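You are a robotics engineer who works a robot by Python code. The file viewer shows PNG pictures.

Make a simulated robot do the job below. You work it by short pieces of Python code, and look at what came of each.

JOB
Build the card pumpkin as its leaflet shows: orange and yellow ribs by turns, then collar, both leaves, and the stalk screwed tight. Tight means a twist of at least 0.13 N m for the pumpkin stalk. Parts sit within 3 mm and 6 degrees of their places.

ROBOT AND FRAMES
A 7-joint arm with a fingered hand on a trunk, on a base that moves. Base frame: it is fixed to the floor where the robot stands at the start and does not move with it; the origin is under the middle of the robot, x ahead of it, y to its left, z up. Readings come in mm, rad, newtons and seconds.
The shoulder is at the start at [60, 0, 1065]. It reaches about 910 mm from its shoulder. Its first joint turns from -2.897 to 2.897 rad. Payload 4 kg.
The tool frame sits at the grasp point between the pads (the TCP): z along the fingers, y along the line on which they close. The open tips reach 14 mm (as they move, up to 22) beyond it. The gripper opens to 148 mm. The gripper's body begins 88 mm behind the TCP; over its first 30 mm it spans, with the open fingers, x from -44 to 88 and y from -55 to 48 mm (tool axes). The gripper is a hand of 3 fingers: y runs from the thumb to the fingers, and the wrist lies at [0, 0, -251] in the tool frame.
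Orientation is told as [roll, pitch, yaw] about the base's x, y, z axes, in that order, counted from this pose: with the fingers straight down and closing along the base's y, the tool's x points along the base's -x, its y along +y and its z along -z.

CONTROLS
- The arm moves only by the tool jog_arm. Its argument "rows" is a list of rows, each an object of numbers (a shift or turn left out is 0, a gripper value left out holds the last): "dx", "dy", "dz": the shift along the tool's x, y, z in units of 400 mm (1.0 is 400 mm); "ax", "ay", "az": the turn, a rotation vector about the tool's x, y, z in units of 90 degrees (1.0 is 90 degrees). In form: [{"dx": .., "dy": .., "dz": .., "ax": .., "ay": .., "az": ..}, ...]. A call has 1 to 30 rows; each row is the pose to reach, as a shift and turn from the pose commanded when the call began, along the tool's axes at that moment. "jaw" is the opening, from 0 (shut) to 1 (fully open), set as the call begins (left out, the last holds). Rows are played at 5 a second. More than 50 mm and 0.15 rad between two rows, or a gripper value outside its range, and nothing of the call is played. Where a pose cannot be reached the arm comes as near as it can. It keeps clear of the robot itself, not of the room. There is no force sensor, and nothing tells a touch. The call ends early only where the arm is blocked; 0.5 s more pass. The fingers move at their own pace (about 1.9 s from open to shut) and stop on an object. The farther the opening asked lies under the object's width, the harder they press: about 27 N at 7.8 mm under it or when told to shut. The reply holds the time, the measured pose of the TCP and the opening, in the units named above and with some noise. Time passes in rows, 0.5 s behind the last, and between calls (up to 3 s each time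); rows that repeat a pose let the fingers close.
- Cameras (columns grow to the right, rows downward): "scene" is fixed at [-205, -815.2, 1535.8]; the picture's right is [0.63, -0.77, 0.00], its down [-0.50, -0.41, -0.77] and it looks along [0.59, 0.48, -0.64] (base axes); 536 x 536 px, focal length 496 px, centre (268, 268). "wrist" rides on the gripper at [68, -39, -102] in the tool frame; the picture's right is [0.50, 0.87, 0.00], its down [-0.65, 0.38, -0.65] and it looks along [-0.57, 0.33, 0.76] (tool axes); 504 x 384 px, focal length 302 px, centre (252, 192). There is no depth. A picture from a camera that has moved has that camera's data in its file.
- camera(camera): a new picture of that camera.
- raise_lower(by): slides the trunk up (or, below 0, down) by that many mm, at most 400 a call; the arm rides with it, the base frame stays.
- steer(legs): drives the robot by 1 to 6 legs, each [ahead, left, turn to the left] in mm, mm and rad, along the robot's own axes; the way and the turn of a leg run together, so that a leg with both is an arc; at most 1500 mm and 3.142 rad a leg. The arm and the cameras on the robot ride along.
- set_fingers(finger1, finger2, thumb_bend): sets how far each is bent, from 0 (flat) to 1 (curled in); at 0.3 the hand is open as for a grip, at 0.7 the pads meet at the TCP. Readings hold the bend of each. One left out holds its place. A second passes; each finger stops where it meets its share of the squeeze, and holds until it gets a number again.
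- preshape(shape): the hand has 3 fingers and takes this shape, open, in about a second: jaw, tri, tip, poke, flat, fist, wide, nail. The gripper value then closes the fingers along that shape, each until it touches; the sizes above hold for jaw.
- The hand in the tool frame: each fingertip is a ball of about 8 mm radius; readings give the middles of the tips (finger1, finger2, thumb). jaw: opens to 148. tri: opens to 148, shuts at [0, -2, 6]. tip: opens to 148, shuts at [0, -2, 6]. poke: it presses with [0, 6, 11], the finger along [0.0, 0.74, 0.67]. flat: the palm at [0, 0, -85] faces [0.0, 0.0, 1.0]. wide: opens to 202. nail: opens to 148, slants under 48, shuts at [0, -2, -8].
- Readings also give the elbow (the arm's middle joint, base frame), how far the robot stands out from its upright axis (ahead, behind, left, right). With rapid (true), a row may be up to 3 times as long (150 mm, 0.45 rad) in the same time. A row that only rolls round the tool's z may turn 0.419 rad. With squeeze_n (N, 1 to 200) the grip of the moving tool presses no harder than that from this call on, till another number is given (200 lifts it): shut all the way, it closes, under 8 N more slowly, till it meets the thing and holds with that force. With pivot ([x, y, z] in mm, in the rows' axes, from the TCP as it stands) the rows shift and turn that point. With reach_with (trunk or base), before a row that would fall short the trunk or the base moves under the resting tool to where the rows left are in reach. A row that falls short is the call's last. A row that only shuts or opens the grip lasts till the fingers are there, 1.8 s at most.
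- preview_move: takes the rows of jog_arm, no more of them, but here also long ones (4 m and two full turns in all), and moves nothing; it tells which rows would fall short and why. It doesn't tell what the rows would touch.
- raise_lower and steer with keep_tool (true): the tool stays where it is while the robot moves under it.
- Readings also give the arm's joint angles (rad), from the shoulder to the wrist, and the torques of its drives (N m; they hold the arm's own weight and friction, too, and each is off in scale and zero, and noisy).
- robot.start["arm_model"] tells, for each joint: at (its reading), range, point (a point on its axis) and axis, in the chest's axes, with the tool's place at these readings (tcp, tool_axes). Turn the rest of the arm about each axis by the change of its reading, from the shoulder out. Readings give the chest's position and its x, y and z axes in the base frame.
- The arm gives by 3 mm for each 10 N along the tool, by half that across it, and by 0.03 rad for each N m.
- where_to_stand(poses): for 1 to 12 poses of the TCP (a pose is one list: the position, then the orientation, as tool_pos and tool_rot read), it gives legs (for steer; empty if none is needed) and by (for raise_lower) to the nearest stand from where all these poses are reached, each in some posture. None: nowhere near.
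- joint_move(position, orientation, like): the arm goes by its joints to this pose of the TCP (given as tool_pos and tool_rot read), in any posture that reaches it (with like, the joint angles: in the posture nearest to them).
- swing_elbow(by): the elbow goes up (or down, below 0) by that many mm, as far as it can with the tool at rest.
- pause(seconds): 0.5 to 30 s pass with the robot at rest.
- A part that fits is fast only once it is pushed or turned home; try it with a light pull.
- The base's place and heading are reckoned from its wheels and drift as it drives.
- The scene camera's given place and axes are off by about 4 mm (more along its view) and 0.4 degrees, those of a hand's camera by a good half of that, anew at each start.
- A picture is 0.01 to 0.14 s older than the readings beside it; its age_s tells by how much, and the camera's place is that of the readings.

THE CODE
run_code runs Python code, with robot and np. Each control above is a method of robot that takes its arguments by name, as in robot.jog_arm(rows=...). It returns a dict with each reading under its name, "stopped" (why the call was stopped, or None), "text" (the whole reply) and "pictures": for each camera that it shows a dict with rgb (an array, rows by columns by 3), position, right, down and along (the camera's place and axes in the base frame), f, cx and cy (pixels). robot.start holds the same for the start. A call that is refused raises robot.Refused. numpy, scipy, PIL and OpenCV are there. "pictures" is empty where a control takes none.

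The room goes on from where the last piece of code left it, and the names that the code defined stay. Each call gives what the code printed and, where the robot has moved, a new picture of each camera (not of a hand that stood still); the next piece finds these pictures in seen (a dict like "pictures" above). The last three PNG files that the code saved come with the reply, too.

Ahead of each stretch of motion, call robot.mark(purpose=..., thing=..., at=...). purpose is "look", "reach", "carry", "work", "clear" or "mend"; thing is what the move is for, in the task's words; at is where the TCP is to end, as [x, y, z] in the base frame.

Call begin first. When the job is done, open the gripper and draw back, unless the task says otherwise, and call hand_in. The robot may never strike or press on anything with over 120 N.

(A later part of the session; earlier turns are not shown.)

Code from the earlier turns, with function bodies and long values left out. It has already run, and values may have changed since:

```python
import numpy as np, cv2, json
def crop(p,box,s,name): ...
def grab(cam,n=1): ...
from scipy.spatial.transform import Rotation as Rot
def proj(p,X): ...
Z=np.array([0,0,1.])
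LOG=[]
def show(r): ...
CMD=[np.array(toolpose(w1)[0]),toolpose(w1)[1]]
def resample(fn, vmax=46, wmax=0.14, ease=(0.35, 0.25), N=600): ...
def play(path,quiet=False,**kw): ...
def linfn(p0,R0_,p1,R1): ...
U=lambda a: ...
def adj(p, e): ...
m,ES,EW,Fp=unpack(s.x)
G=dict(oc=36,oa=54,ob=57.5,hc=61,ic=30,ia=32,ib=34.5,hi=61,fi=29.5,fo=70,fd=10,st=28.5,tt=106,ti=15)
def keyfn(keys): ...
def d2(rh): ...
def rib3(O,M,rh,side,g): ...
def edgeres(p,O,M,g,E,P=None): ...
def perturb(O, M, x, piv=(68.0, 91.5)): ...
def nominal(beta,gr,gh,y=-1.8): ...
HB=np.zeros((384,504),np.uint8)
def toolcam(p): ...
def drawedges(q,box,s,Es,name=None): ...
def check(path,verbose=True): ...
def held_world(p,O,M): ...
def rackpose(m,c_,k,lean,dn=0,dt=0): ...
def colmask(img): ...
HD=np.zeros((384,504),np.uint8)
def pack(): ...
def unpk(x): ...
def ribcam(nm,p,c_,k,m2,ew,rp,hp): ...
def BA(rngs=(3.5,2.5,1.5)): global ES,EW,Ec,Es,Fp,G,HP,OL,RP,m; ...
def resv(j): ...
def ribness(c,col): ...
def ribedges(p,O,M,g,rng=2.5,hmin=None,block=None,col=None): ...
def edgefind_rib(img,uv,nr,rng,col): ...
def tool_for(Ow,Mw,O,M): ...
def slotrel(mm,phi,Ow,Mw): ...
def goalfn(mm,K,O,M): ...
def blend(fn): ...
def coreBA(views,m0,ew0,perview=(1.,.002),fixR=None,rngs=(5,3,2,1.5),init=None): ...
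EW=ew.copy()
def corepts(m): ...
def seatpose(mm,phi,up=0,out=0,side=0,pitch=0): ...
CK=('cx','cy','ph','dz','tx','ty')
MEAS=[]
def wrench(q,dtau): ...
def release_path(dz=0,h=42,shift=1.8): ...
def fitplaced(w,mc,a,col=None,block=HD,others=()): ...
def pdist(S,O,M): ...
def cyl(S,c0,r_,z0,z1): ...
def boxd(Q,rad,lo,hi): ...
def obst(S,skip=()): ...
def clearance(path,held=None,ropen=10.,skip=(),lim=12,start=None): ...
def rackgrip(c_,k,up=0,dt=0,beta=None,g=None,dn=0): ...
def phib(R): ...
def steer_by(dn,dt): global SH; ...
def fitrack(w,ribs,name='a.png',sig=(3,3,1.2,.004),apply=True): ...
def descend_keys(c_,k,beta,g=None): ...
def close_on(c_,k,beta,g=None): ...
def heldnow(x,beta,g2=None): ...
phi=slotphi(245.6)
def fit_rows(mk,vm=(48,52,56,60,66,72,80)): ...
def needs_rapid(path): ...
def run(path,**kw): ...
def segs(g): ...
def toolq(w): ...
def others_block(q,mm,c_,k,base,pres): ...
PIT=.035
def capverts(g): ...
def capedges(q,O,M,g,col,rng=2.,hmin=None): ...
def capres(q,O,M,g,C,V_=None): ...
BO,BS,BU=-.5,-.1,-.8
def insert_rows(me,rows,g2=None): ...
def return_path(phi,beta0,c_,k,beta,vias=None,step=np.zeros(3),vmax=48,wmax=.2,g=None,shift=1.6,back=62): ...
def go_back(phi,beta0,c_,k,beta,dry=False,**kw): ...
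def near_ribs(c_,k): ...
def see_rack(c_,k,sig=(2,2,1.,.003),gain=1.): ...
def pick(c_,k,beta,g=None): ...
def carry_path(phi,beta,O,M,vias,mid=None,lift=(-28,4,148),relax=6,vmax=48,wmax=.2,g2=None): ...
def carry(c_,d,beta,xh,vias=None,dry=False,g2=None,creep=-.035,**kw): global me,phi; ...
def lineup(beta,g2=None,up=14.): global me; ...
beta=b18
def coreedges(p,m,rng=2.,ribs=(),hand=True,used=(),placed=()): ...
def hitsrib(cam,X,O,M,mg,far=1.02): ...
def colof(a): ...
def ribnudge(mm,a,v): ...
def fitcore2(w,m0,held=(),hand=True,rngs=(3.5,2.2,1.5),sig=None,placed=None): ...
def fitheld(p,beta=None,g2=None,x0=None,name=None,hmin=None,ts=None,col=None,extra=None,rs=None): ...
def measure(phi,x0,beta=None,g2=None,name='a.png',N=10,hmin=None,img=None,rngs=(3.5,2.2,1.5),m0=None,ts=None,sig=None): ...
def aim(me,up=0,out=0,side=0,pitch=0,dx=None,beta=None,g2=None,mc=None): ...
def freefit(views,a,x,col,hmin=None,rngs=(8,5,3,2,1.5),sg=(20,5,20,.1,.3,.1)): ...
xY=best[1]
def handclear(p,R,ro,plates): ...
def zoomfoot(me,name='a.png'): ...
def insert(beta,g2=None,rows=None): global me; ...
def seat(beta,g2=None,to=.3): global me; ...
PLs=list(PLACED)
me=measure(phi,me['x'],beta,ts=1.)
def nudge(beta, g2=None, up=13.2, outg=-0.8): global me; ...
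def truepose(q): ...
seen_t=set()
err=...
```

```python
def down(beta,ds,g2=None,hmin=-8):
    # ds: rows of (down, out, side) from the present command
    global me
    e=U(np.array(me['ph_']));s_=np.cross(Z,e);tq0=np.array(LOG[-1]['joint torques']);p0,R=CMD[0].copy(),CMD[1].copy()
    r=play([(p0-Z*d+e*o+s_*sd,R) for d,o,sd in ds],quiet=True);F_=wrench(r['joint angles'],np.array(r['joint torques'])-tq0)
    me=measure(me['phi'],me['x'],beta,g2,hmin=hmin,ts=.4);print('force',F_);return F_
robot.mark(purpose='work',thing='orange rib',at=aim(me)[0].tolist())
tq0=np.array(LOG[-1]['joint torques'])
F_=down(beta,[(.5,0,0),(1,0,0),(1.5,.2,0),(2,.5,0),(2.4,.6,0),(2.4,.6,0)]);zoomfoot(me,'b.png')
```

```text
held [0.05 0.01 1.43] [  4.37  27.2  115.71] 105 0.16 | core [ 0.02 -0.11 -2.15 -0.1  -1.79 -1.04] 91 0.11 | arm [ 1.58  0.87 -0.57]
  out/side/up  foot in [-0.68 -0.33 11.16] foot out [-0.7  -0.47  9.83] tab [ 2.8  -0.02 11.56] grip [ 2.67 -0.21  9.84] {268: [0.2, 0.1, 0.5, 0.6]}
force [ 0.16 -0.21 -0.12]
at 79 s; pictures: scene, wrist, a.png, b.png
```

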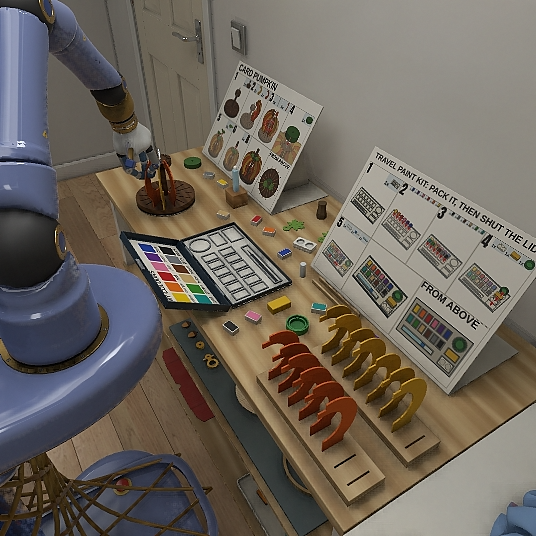

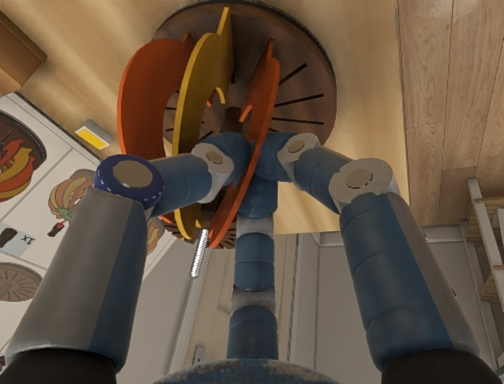

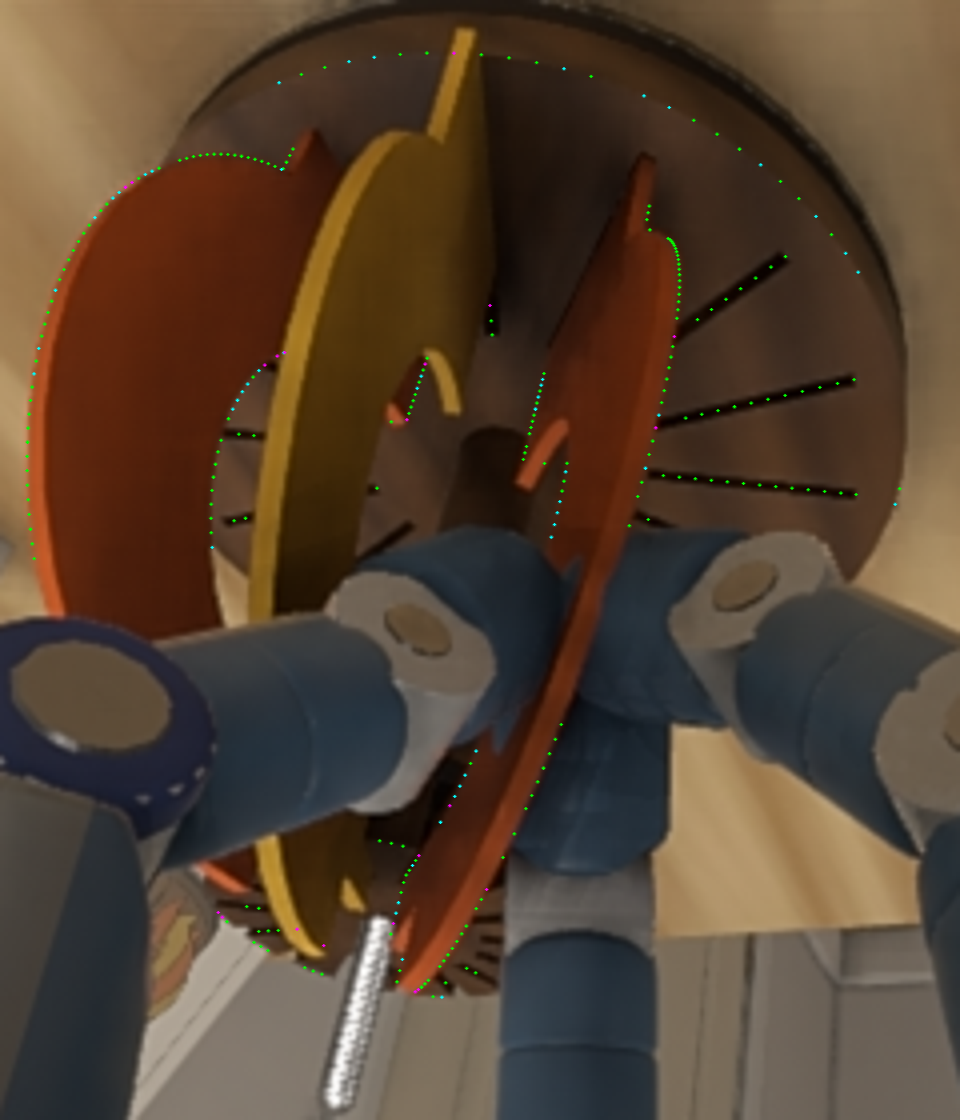

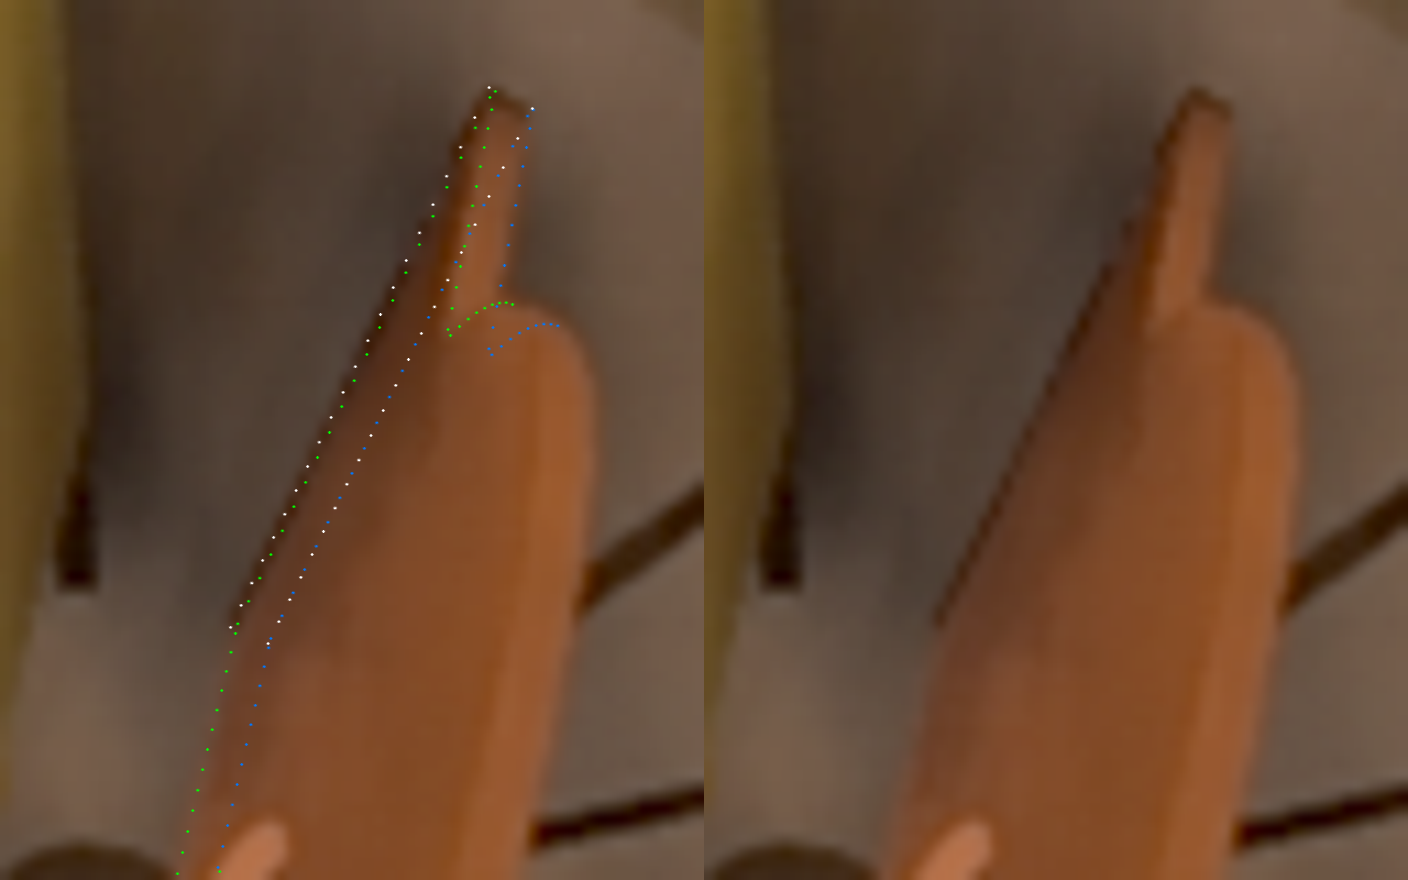

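```python
BS=-.15
F_=down(beta,[(1,.2,0),(2,.2,0),(3.2,.2,0),(4.2,.2,0),(4.2,.2,0)],hmin=-5);me['tq0']=tq0
if me['rel'][2,2]<8.4 and F_[2]<3: seat(beta,to=2.5);crop(me['w'],(130,0,330,280),4,'b.png')
```

```text
held [0.04 0.03 1.58] [  5.27  25.54 117.81] 96 0.1 | core [-0.72  0.21  0.14  0.07 -0.93 -1.67] 88 0.08 | arm [1.21 1.46 0.07]
  out/side/up  foot in [-0.7  -0.51  7.48] foot out [-0.72 -0.56  6.21] tab [ 2.59 -0.47  7.86] grip [ 2.48 -0.54  6.22] {268: [0.2, 0.2, 0.5, 0.7]}
force [ 0.02  0.   -0.1 ]
force [ 0.34  0.17 -1.08]
held [-0.01 -0.03  1.53] [ -3.57  23.94 126.81] 97 0.13 | core [-1.21 -0.49 -0.07  0.2   0.51 -0.82] 83 0.1 | arm [ 0.59  0.16 -0.19]
  out/side/up  foot in [-0.63 -0.38  1.45] foot out [-0.63 -0.04  1.14] tab [ 0.17 -0.09  1.55] grip [0.15 0.35 1.15] {268: [0.2, 0.2, 0.6, 0.6]}
at 82 s; pictures: scene, wrist, a.png, b.png
```

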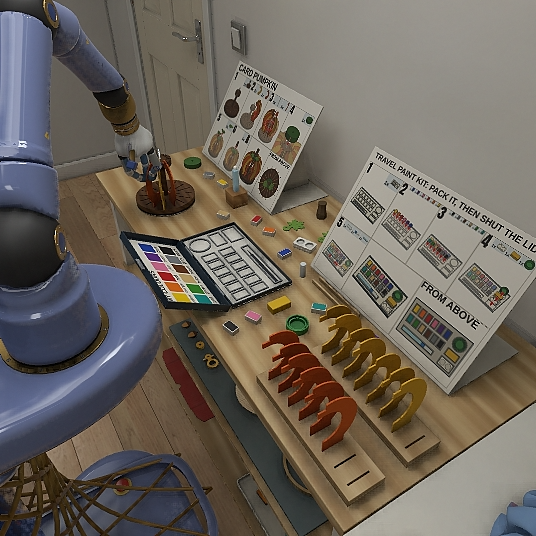

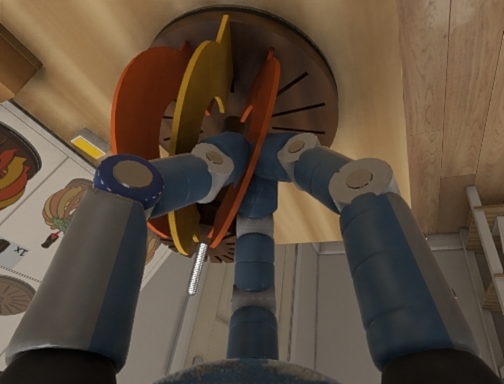

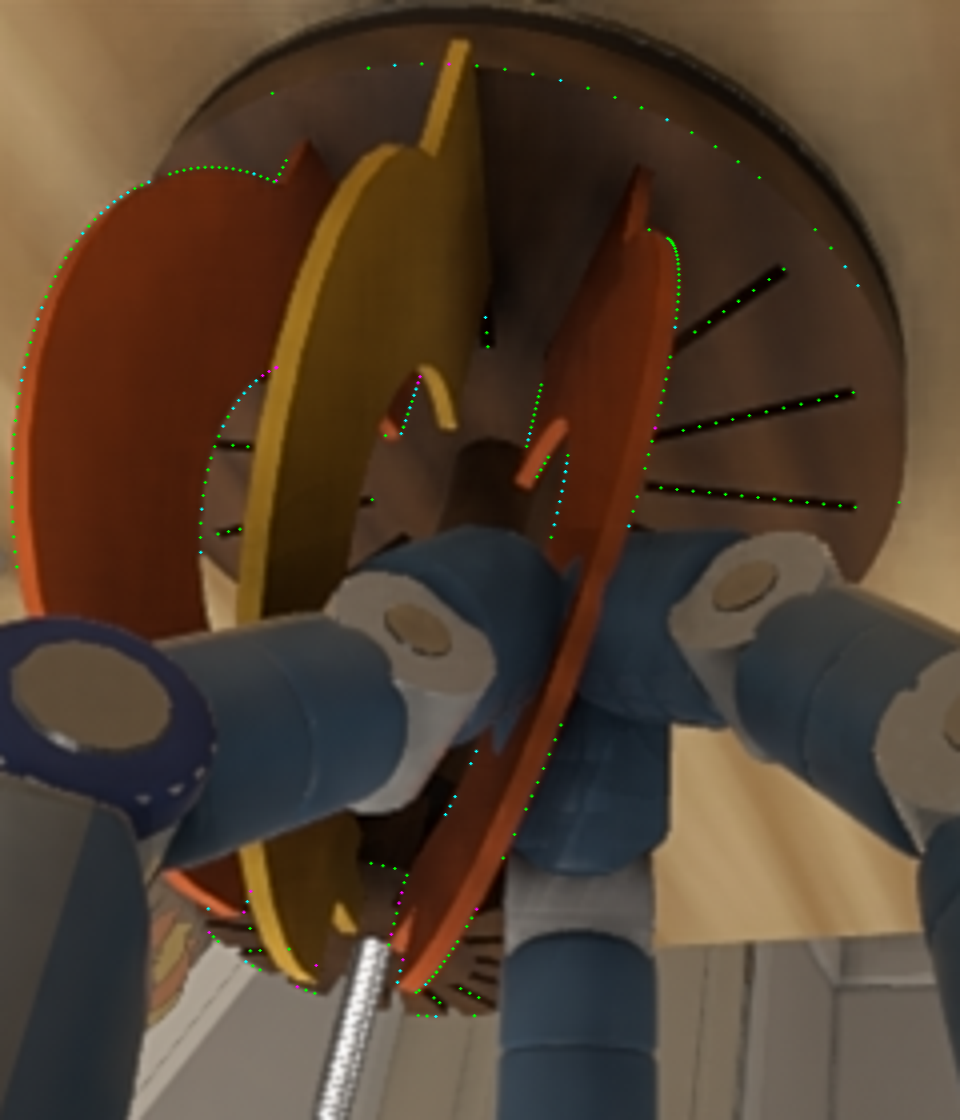

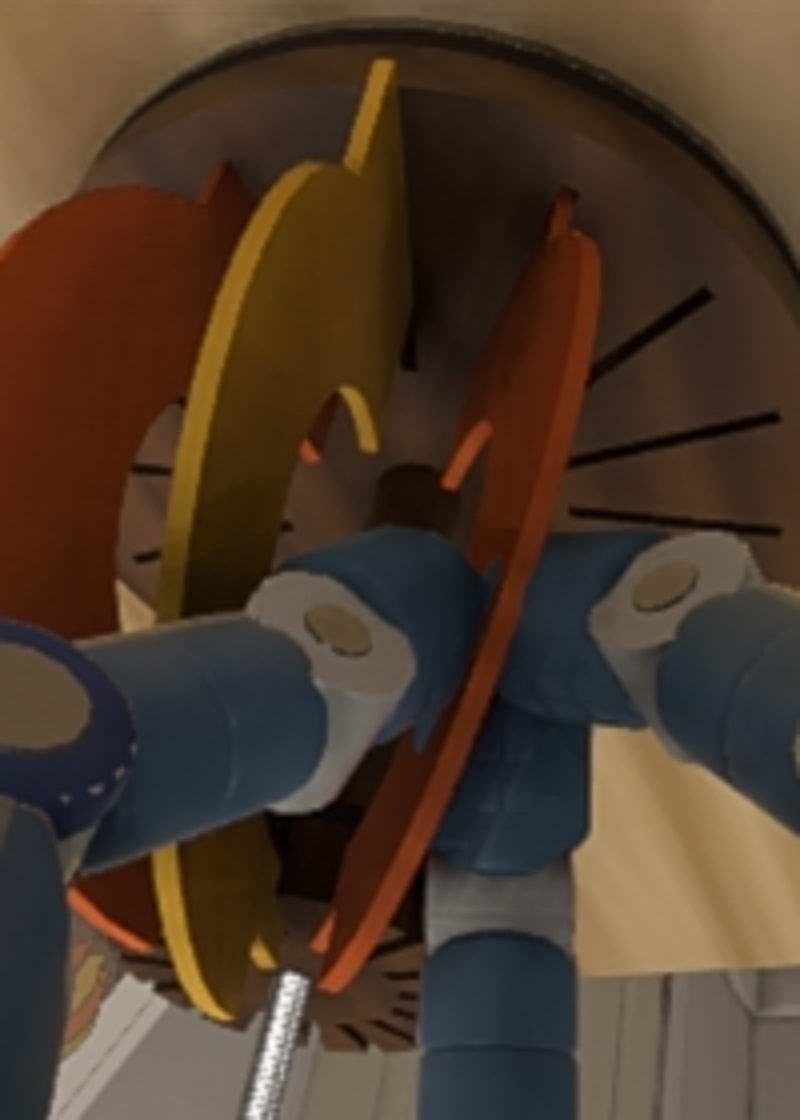

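```python
robot.mark(purpose='clear',thing='orange rib',at=(CMD[0]+35*U(np.array(phi))+Z*15).tolist())
r=robot.set_fingers(finger1=.61,finger2=.61,thumb_bend=.67);show(r);print(r['fingertips'],r['bend'],r['shape'])
w=grab('wrist',6);crop(w,(130,0,330,280),4,'a.png')
x2=fitheld(w,beta,x0=me['x'],hmin=1,col='O')[0];print((x2-me['x'])*[1,1,1,1e3,1e3,1e3])
```

```text
t 83.2 stopped None pos [470.0, 111.2, 919.8] rot [0.0, -0.296, 0.295] w 15.9 q [-1.15, 0.754, -0.18, 1.588, 0.014, 0.532, -1.182] chest [-55.5, -214.8, 1134.5]
[[21.4, 11.8, 6.5], [-29.4, 16.2, 6.1], [-0.8, -11.2, 5.8]] [0.61, 0.56, 0.68] fingers
[ -0.64  -1.63  -2.19   6.56  -1.65 -19.55]
at 83 s; pictures: scene, wrist, a.png
```

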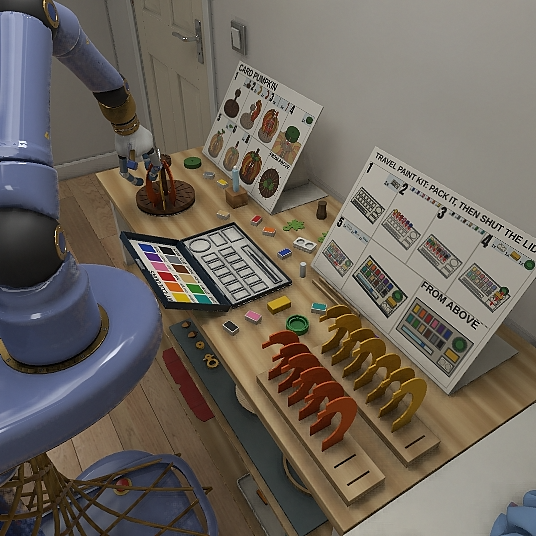

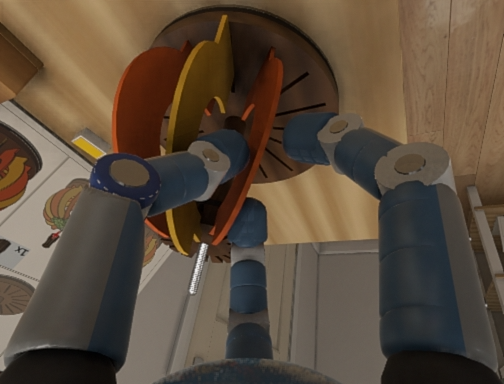

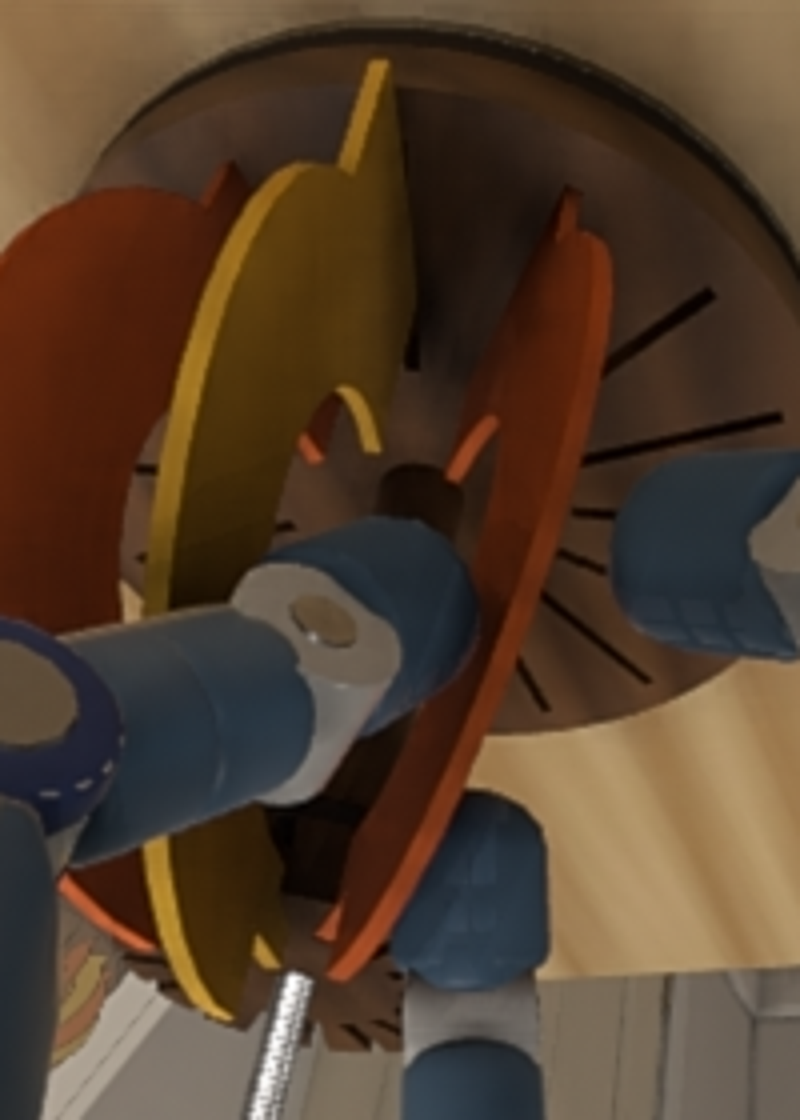

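```python
PLACED=[PLs[0],phi];aY=PLs[1]
mw,dr,nv=fitcore2(w,m,hand=HB|HD);vw=dict(w=w,mc=mw,blk=HB|HD)
xY,Es,cost=freefit([vw],aY,xY,'Y',rngs=(4,2.5,1.5));print(nv,xY*[1,1,1,1e3,1e3,1e3],len(Es[0]['i']))
nb=[seatpose(m,aY+np.pi/8,up=-1),seatpose(m,aY-np.pi/8,up=-1)]
for bd in (-32,-38,-45,-52):
    b_=np.radians(bd);res_=[]
    for gr in np.arange(64,84,1.):
        for gh in np.arange(80,104,1.):
            On,Mn=nominal(b_,gr,gh,-3.3);con=(np.array([[10.4,-3.3,6],[-10.4,-3.3,6],[0,-3.3,6]])-On)@Mn;mg=-d2(con[:,[0,2]])
            if mg.min()<5.5: continue
            cl=[np.min(handclear(*tool_for(*seatpose(m,aY,up=u),On,Mn),[16,16,14.5],nb),axis=1) for u in (0,6)]
            res_.append(np.r_[gr,gh,cl[0],cl[1],mg])
    res_=np.array(res_);bst=res_[res_[:,4:6].min(1).argmax()];On,Mn=nominal(b_,*bst[:2])
    print(bd,bst,'foot px',proj(toolcam(w),rib3(On,Mn,np.array([[70.4,-12.2],[29.3,-12.2],[15,106]]),np.zeros(3),G)).round().ravel())
```

```text
{268: [0.2, 0.2, 0.6, 0.6], 223: [-0.1, -0.3, -0.3, 0.7]} [  -0.09    1.81   11.51   -6.78 -121.67   31.87] 115
-32 [66.   99.    2.2  -3.8   3.6  -1.2   5.57  9.25  8.66] foot px [305. -12. 270.  37. 209. 199.]
-38 [ 65.   102.     2.6   -1.6    4.     0.6    5.63   6.01   6.91] foot px [320. -34. 282.  17. 214. 186.]
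-45 [70.   97.    4.6   0.5   5.8   2.5   5.65  6.49  7.08] foot px [327. -38. 288.   9. 212. 184.]
-52 [73.   94.    6.    2.6   7.    4.3   5.65  5.8   6.66] foot px [337. -48. 297.  -3. 213. 178.]
at 83 s; pictures: none, as the robot has not moved
```

```python
b45=np.radians(-45);g45=(70.,97.)
def handclear_path(path,ro,plates,start=None):
    pts=[tuple(start or CMD)]+list(path);out=[]
    for a,b in zip(pts[:-1],pts[1:]): out.append(np.min([handclear(*linfn(*a,*b)(s_),ro,plates) for s_ in (.33,.66,1)],axis=(0,2)))
    return np.array(out)
YP=perturb(*seatpose(m,aY),xY*[1,.5,1,.5,1,.5]);On,Mn=nominal(b45,*g45,-4.2);pg,Rg=tool_for(*YP,On,Mn);ppre=pg-Rg[:,2]*32
e=U(np.array(phi));s_=np.cross(Z,e);p0,R=CMD[0].copy(),CMD[1].copy()
pre=[(p0+e*3-s_*.2,R),(p0+e*10,R),(p0+e*21+Z*2+s_*.3,R)]
mid=linfn(*pre[-1],ppre,Rg)(.3)
path=pre+resample(keyfn([pre[-1],(p0+e*42+Z*22,mid[1]),(ppre,Rg)]),vmax=16,wmax=.13,ease=(.7,.3))+[(ppre,Rg)]
print(handclear_path(path,[24.5,33,11.5],[YP,seatpose(m,phi,up=-1),nb[0]]).T);clearance(path,ropen=24,skip=('P223',));
if check(path):
    robot.mark(purpose='mend',thing='yellow rib',at=pg.tolist())
    r=run(path);print(r['fingertips'],r['bend'],r['shape'])
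    w=grab('wrist',8);HW=cv2.dilate((HB|HD),np.ones((9,9),np.uint8));HW[100:,262:]=1
    mw,dr,nv=fitcore2(w,m,hand=HW,rngs=(5,3,2,1.5));vw=dict(w=w,mc=mw,blk=HW)
    xY2,Es,cost=freefit([vw],aY,xY*[1,.5,1,.5,1,.5],'Y',rngs=(5,3,2,1.5),sg=(3,3,20,.02,.3,.04));print(nv,xY2*[1,1,1,1e3,1e3,1e3],len(Es[0]['i']),np.array([mw[k]-m[k] for k in CK])*[1,1,1e3,1,1e3,1e3])
    drawedges(w,(80,0,420,280),3,dr+[(Es[0],edgeres(adj(w,EW),*perturb(*seatpose(mw,aY),xY2),G,Es[0]))],'a.png')
```

```text
[[ 2.1  5.1 10.6 17.9 25.6 32.  30.5 24.4 19.3 17.3 17.  17. ]
 [-0.1 -0.1  0.8  5.4 10.  20.3 27.2 30.6 31.7 31.5 31.4 31.4]
 [30.5 33.6 39.3 46.4 56.1 63.4 59.2 50.2 40.6 34.5 31.7 31.7]]
clearances {'hand-hub': (10.7, 1)}
12 rows: every row is in reach | sim end [-0.47  0.57  0.44  2.02 -0.23 -0.03 -1.74]
[[21.4, 11.8, 6.5], [-21.2, 13.6, 6.4], [-0.1, -13.6, 5.7]] [0.61, 0.61, 0.66] fingers
{268: [0.2, -0.0, 0.3, 0.1], 223: [-0.0, -0.1, -0.1, 1.0]} [   1.24    1.57   13.35   -7.36 -133.16   31.35] 72 [ 0.06 -0.66  4.15  0.02  1.95  0.26]
at 86 s; pictures: scene, wrist, a.png
```

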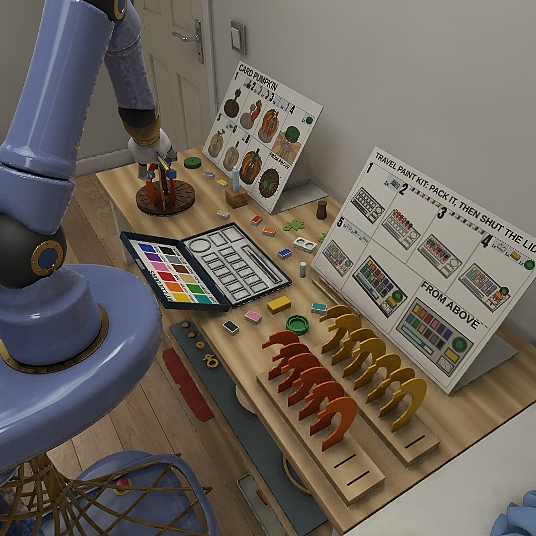

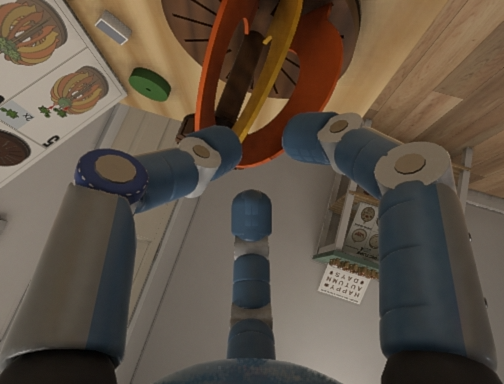

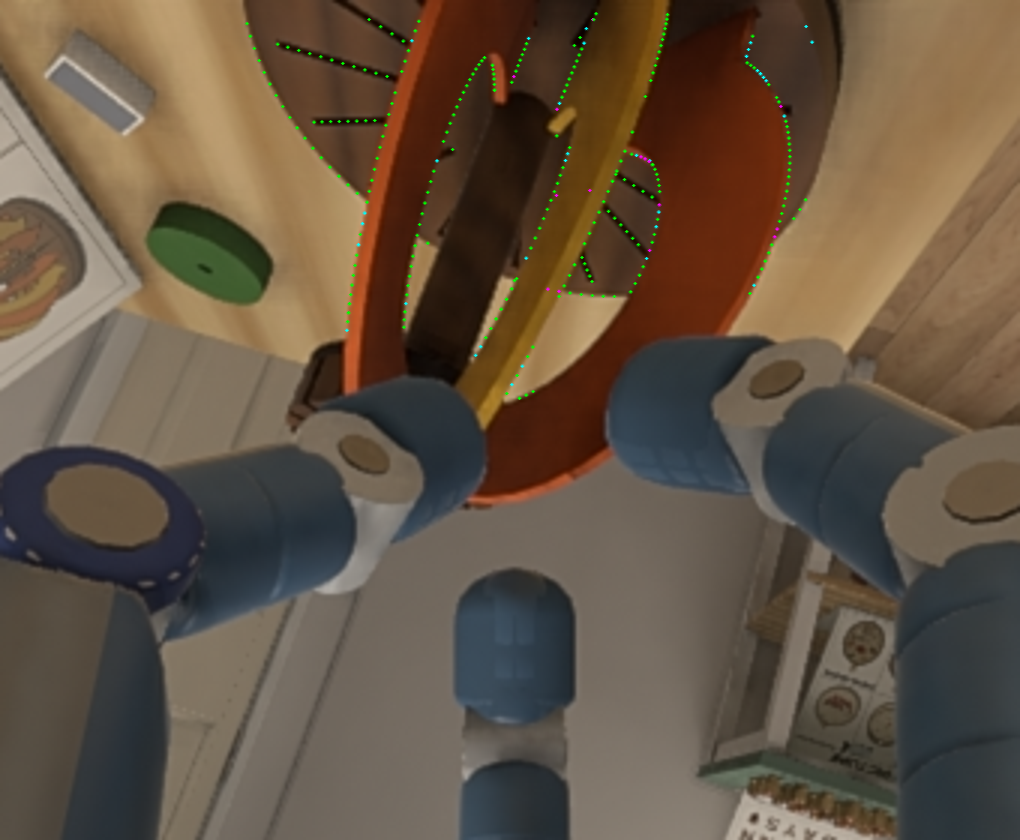

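```python
xm=(xY+xY2)/2;YP=perturb(*seatpose(m,aY),xm);On,Mn=nominal(b45,*g45,-4.2);pg,Rg=tool_for(*YP,On,Mn)
path=resample(linfn(*CMD,pg,Rg),vmax=12,ease=(.5,.3));nb=[seatpose(m,aY+np.pi/8,up=-1),seatpose(m,aY-np.pi/8,up=-1)]
print(handclear_path(path,17,[YP]+nb).T)
r=run(path,jaw=18/148);print(r['fingertips'],r['joint angles']);w=grab('wrist',4);crop(w,(130,0,380,260),3,'a.png')
k=tool_for(*YP,*nominal(b45,*g45,-2.6))
r=play([k,k,k,k],quiet=True,jaw=0,squeeze_n=7);print(r['time_s'],r['width'],r['fingertips'])
beta=b45;g2=g45;phi=aY
me=measure(phi,np.array([0,.8,0,0,0,0.]),beta,g2,ts=1.5,name='b.png')
```

```text
[[13.3  6.   2.7  2.6  2.8]
 [25.2 16.5  9.4  5.4  4. ]
 [25.9 17.2  9.9  5.5  3.7]]
[[15.5, 9.3, 6.0], [-14.9, 8.0, 5.8], [0.0, -18.2, 6.4]] [-0.517, 0.665, 0.4, 1.943, -0.257, -0.044, -1.721]
89.2 3.8 [[9.5, 6.0, 5.2], [-4.9, 6.8, 6.2], [0.0, -9.1, 5.7]]
held [ 1.4   0.3  -0.16] [-3.21  7.51  4.74] 96 0.11 | core [-0.3  -1.86  2.68  0.41  0.9   1.1 ] 65 0.07 | arm [ 0.76 -1.08  0.01]
  out/side/up  foot in [13.26 -0.56  8.16] foot out [12.95  0.68 12.97] tab [ 0.78 -0.26  5.75] grip [ 0.74  1.31 12.02] {268: [0.3, 0.1, 0.4, 0.3], 223: [-0.0, -0.2, -0.3, 1.2]}
at 89 s; pictures: scene, wrist, a.png, b.png
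```

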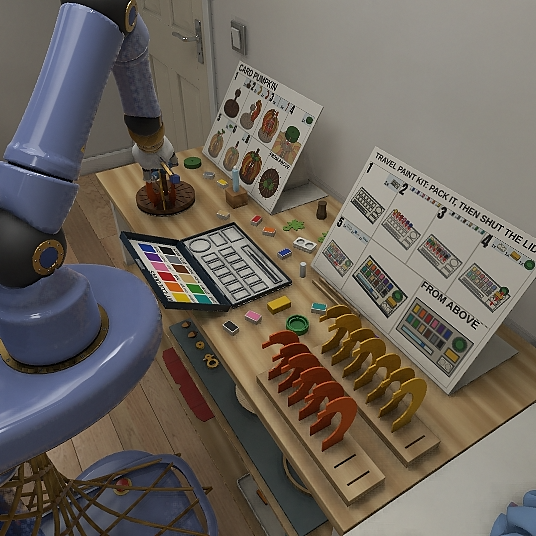

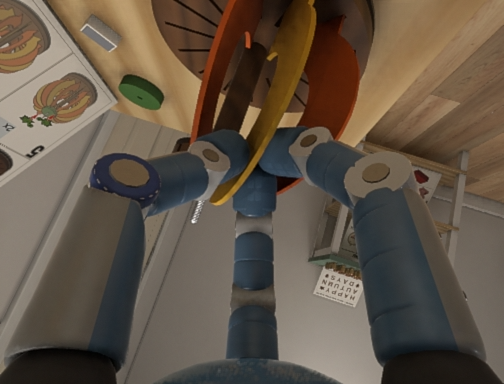

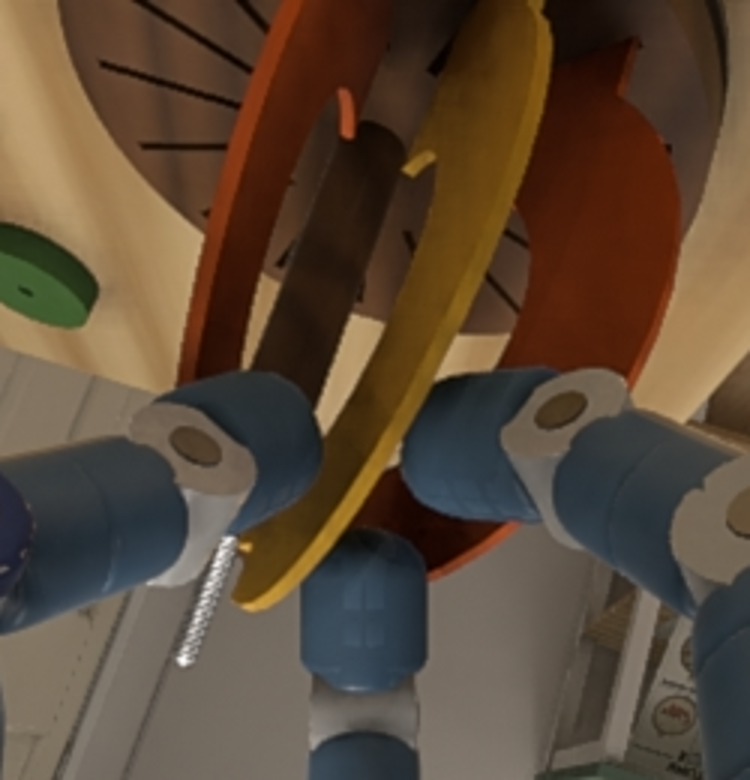

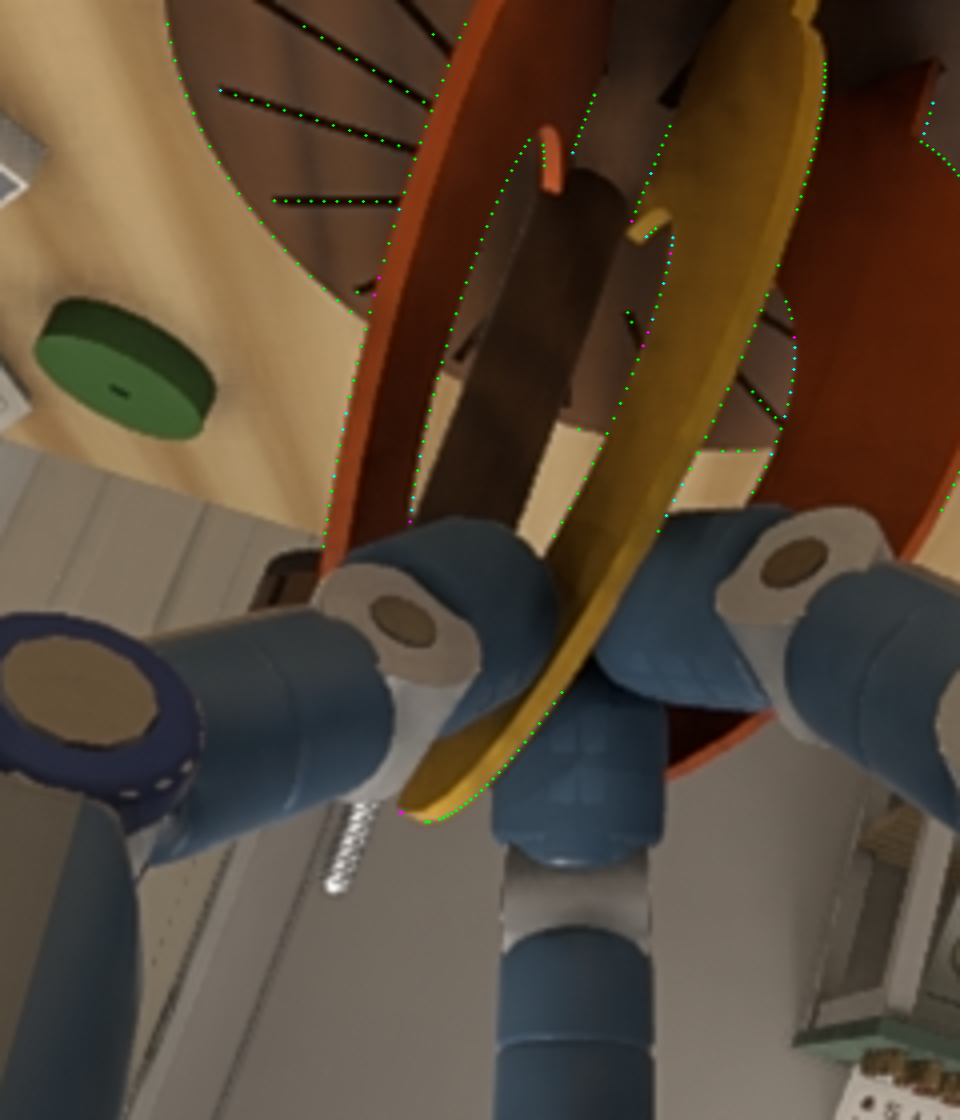

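```python
k1=(CMD[0]+Z*9.5,CMD[1].copy());k2=aim(me,up=17+BU,out=-.8+BO,side=BS,pitch=PIT,g2=g2)
path=[linfn(*CMD,*k1)(.4),k1]+[linfn(*k1,*k2)(s_) for s_ in (.3,.65,.9,1)]+[k2]
for p,R in path: print(slotrel(me['mc'],me['ph_'],p+me['tp']-CMD[0]+R@me['O'],R@me['M'])[:3].ravel())
if check(path):
    r=run(path);print(r['fingertips'],r['joint angles']);me=measure(phi,me['x'],beta,g2,ts=.8)
```

```text
[13.38 -0.99 11.92 13.07  0.41 16.78  0.8  -0.51  9.49]
[13.39 -0.99 17.62 13.08  0.41 22.48  0.8  -0.51 15.19]
[ 8.93 -0.93 17.33  8.81  0.09 20.31  1.16 -0.47 16.01]
[ 3.82 -0.81 17.29  3.81 -0.23 18.09  1.74 -0.42 17.  ]
[ 0.24 -0.69 17.47  0.24 -0.42 16.7   2.25 -0.39 17.71]
[-1.17 -0.63 17.58 -1.19 -0.48 16.19  2.48 -0.38 18.  ]
[-1.17 -0.63 17.58 -1.19 -0.48 16.19  2.48 -0.38 18.  ]
7 rows: every row is in reach | sim end [-0.51  0.66  0.38  2.06 -0.24 -0.31 -1.73]
[[8.1, 6.5, 3.9], [-5.3, 5.4, 5.3], [0.0, -9.1, 5.7]] [-0.489, 0.667, 0.407, 2.063, -0.188, -0.311, -1.796]
held [ 1.69  0.05 -0.01] [-22.05   2.4   27.44] 110 0.1 | core [ 0.21 -0.5   2.55 -0.1   0.62  2.11] 35 0.07 | arm [ 1.    0.13 -0.97]
  out/side/up  foot in [-0.12 -3.56 17.11] foot out [-0.14 -2.66 15.84] tab [ 3.15 -1.64 17.47] grip [ 3.02 -0.53 15.83] {268: [0.2, 0.1, 0.3, 0.3], 223: [0.0, -0.2, -0.1, 1.0]}
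at 91 s; pictures: scene, wrist, a.png
```

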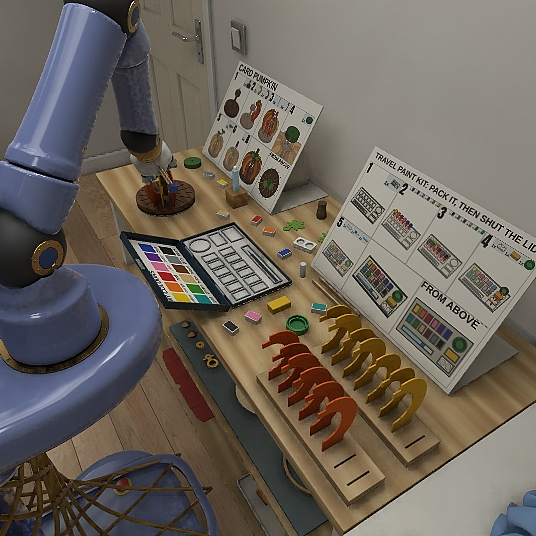

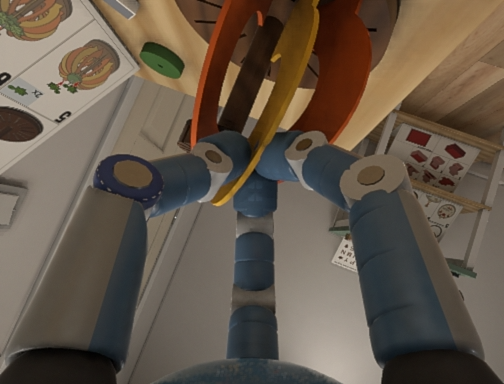

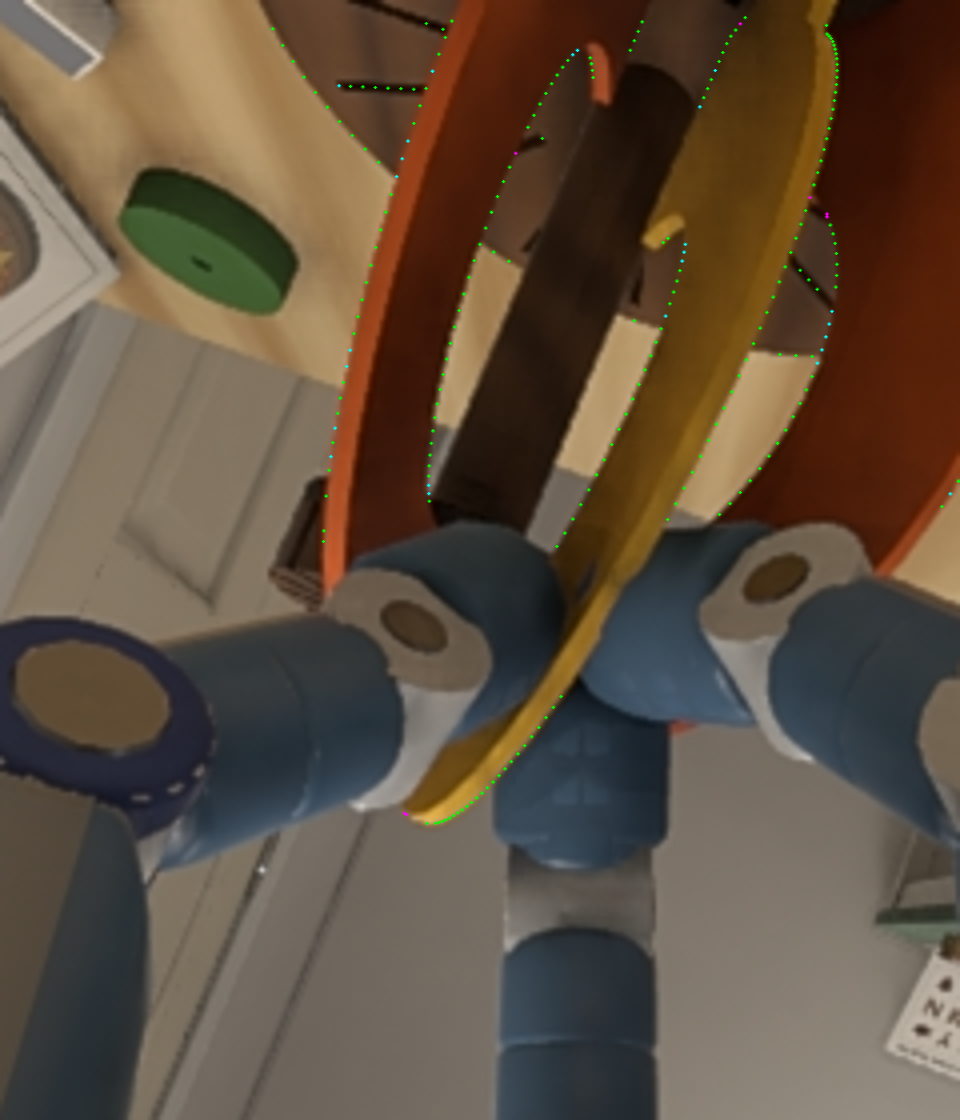

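```python
BS=-.2
err=lineup(beta,g2,up=14.8);print(err,LOG[-1]['fingertips'])
if abs(err[1])<1 and abs(err[0]-err[1])<.5: err=nudge(beta,g2,up=13.1);print(err)
```

```text
held [ 1.68  0.02 -0.01] [-22.58   1.3   28.26] 103 0.08 | core [-0.32 -2.05  1.13 -0.5   1.33  1.49] 39 0.06 | arm [ 0.7  -1.66 -1.54]
  out/side/up  foot in [-1.26 -0.53 15.26] foot out [-1.29 -0.3  13.82] tab [ 2.5  -0.24 15.69] grip [ 2.36  0.06 13.82] {268: [0.2, 0.1, 0.3, 0.3], 223: [-0.0, -0.1, -0.0, 1.1]}
[-0.33 -0.1  -0.04] [[8.1, 6.5, 3.9], [-5.3, 5.4, 5.3], [0.0, -9.1, 5.7]]
held [ 1.67  0.02 -0.02] [-22.4    0.71  28.52] 97 0.09 | core [ 0.21 -0.77  3.36  0.15  0.68  1.45] 41 0.06 | arm [ 1.22  0.09 -0.43]
  out/side/up  foot in [-1.63 -0.72 14.2 ] foot out [-1.65 -0.49 12.79] tab [ 2.06 -0.58 14.63] grip [ 1.93 -0.28 12.8 ] {268: [0.2, 0.1, 0.3, 0.3], 223: [0.0, -0.1, -0.2, 1.1]}
[-0.52 -0.29 -0.38]
at 92 s; pictures: scene, wrist, a.png
```

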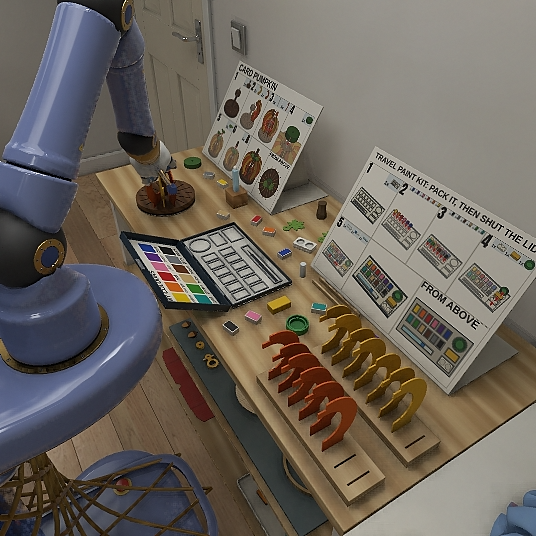

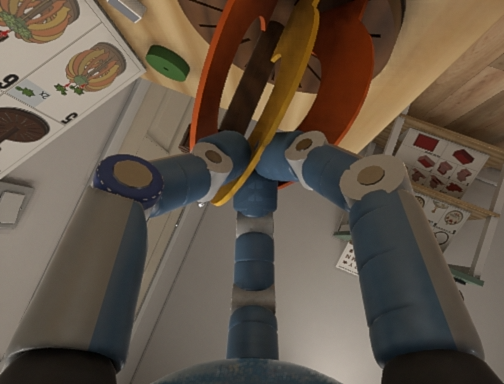

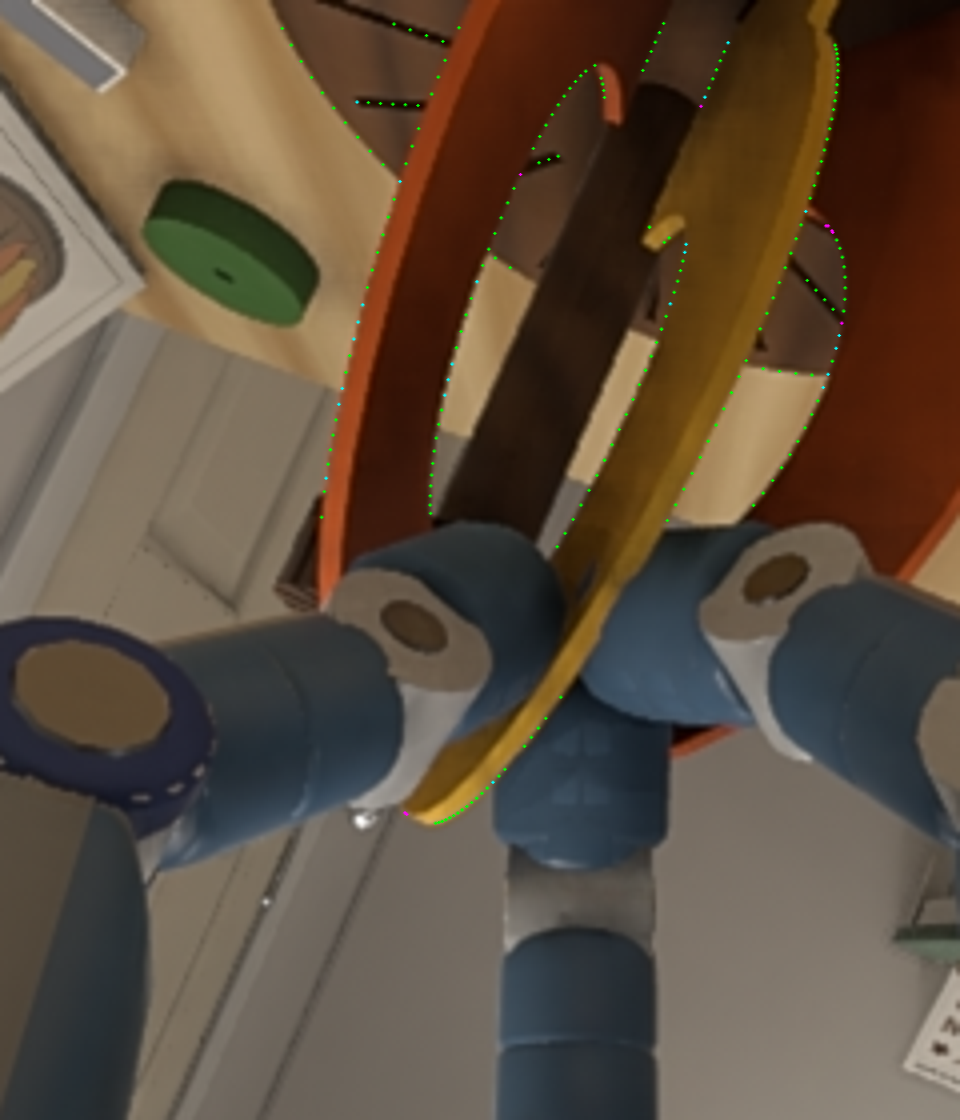

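```python
tq0=np.array(LOG[-1]['joint torques'])
F_=down(beta,[(.4,.3,.35),(.9,.3,.35),(1.4,.3,.35),(2,.6,.35),(2.6,1,.35),(3,1.1,.35),(3,1.1,.35)],g2)
```

```text
held [ 1.61  0.01 -0.  ] [-21.89   0.56  28.62] 97 0.09 | core [-0.62 -1.    2.14 -0.17 -0.08  0.06] 45 0.07 | arm [-0.03  0.14 -1.14]
  out/side/up  foot in [-0.63 -0.9  10.92] foot out [-0.65 -0.62  9.53] tab [ 3.02 -0.76 11.34] grip [ 2.88 -0.41  9.54] {268: [0.2, 0.1, 0.3, 0.3], 223: [0.0, -0.2, -0.2, 1.0]}
force [ 1.    0.93 -1.5 ]
at 94 s; pictures: scene, wrist, a.png
```

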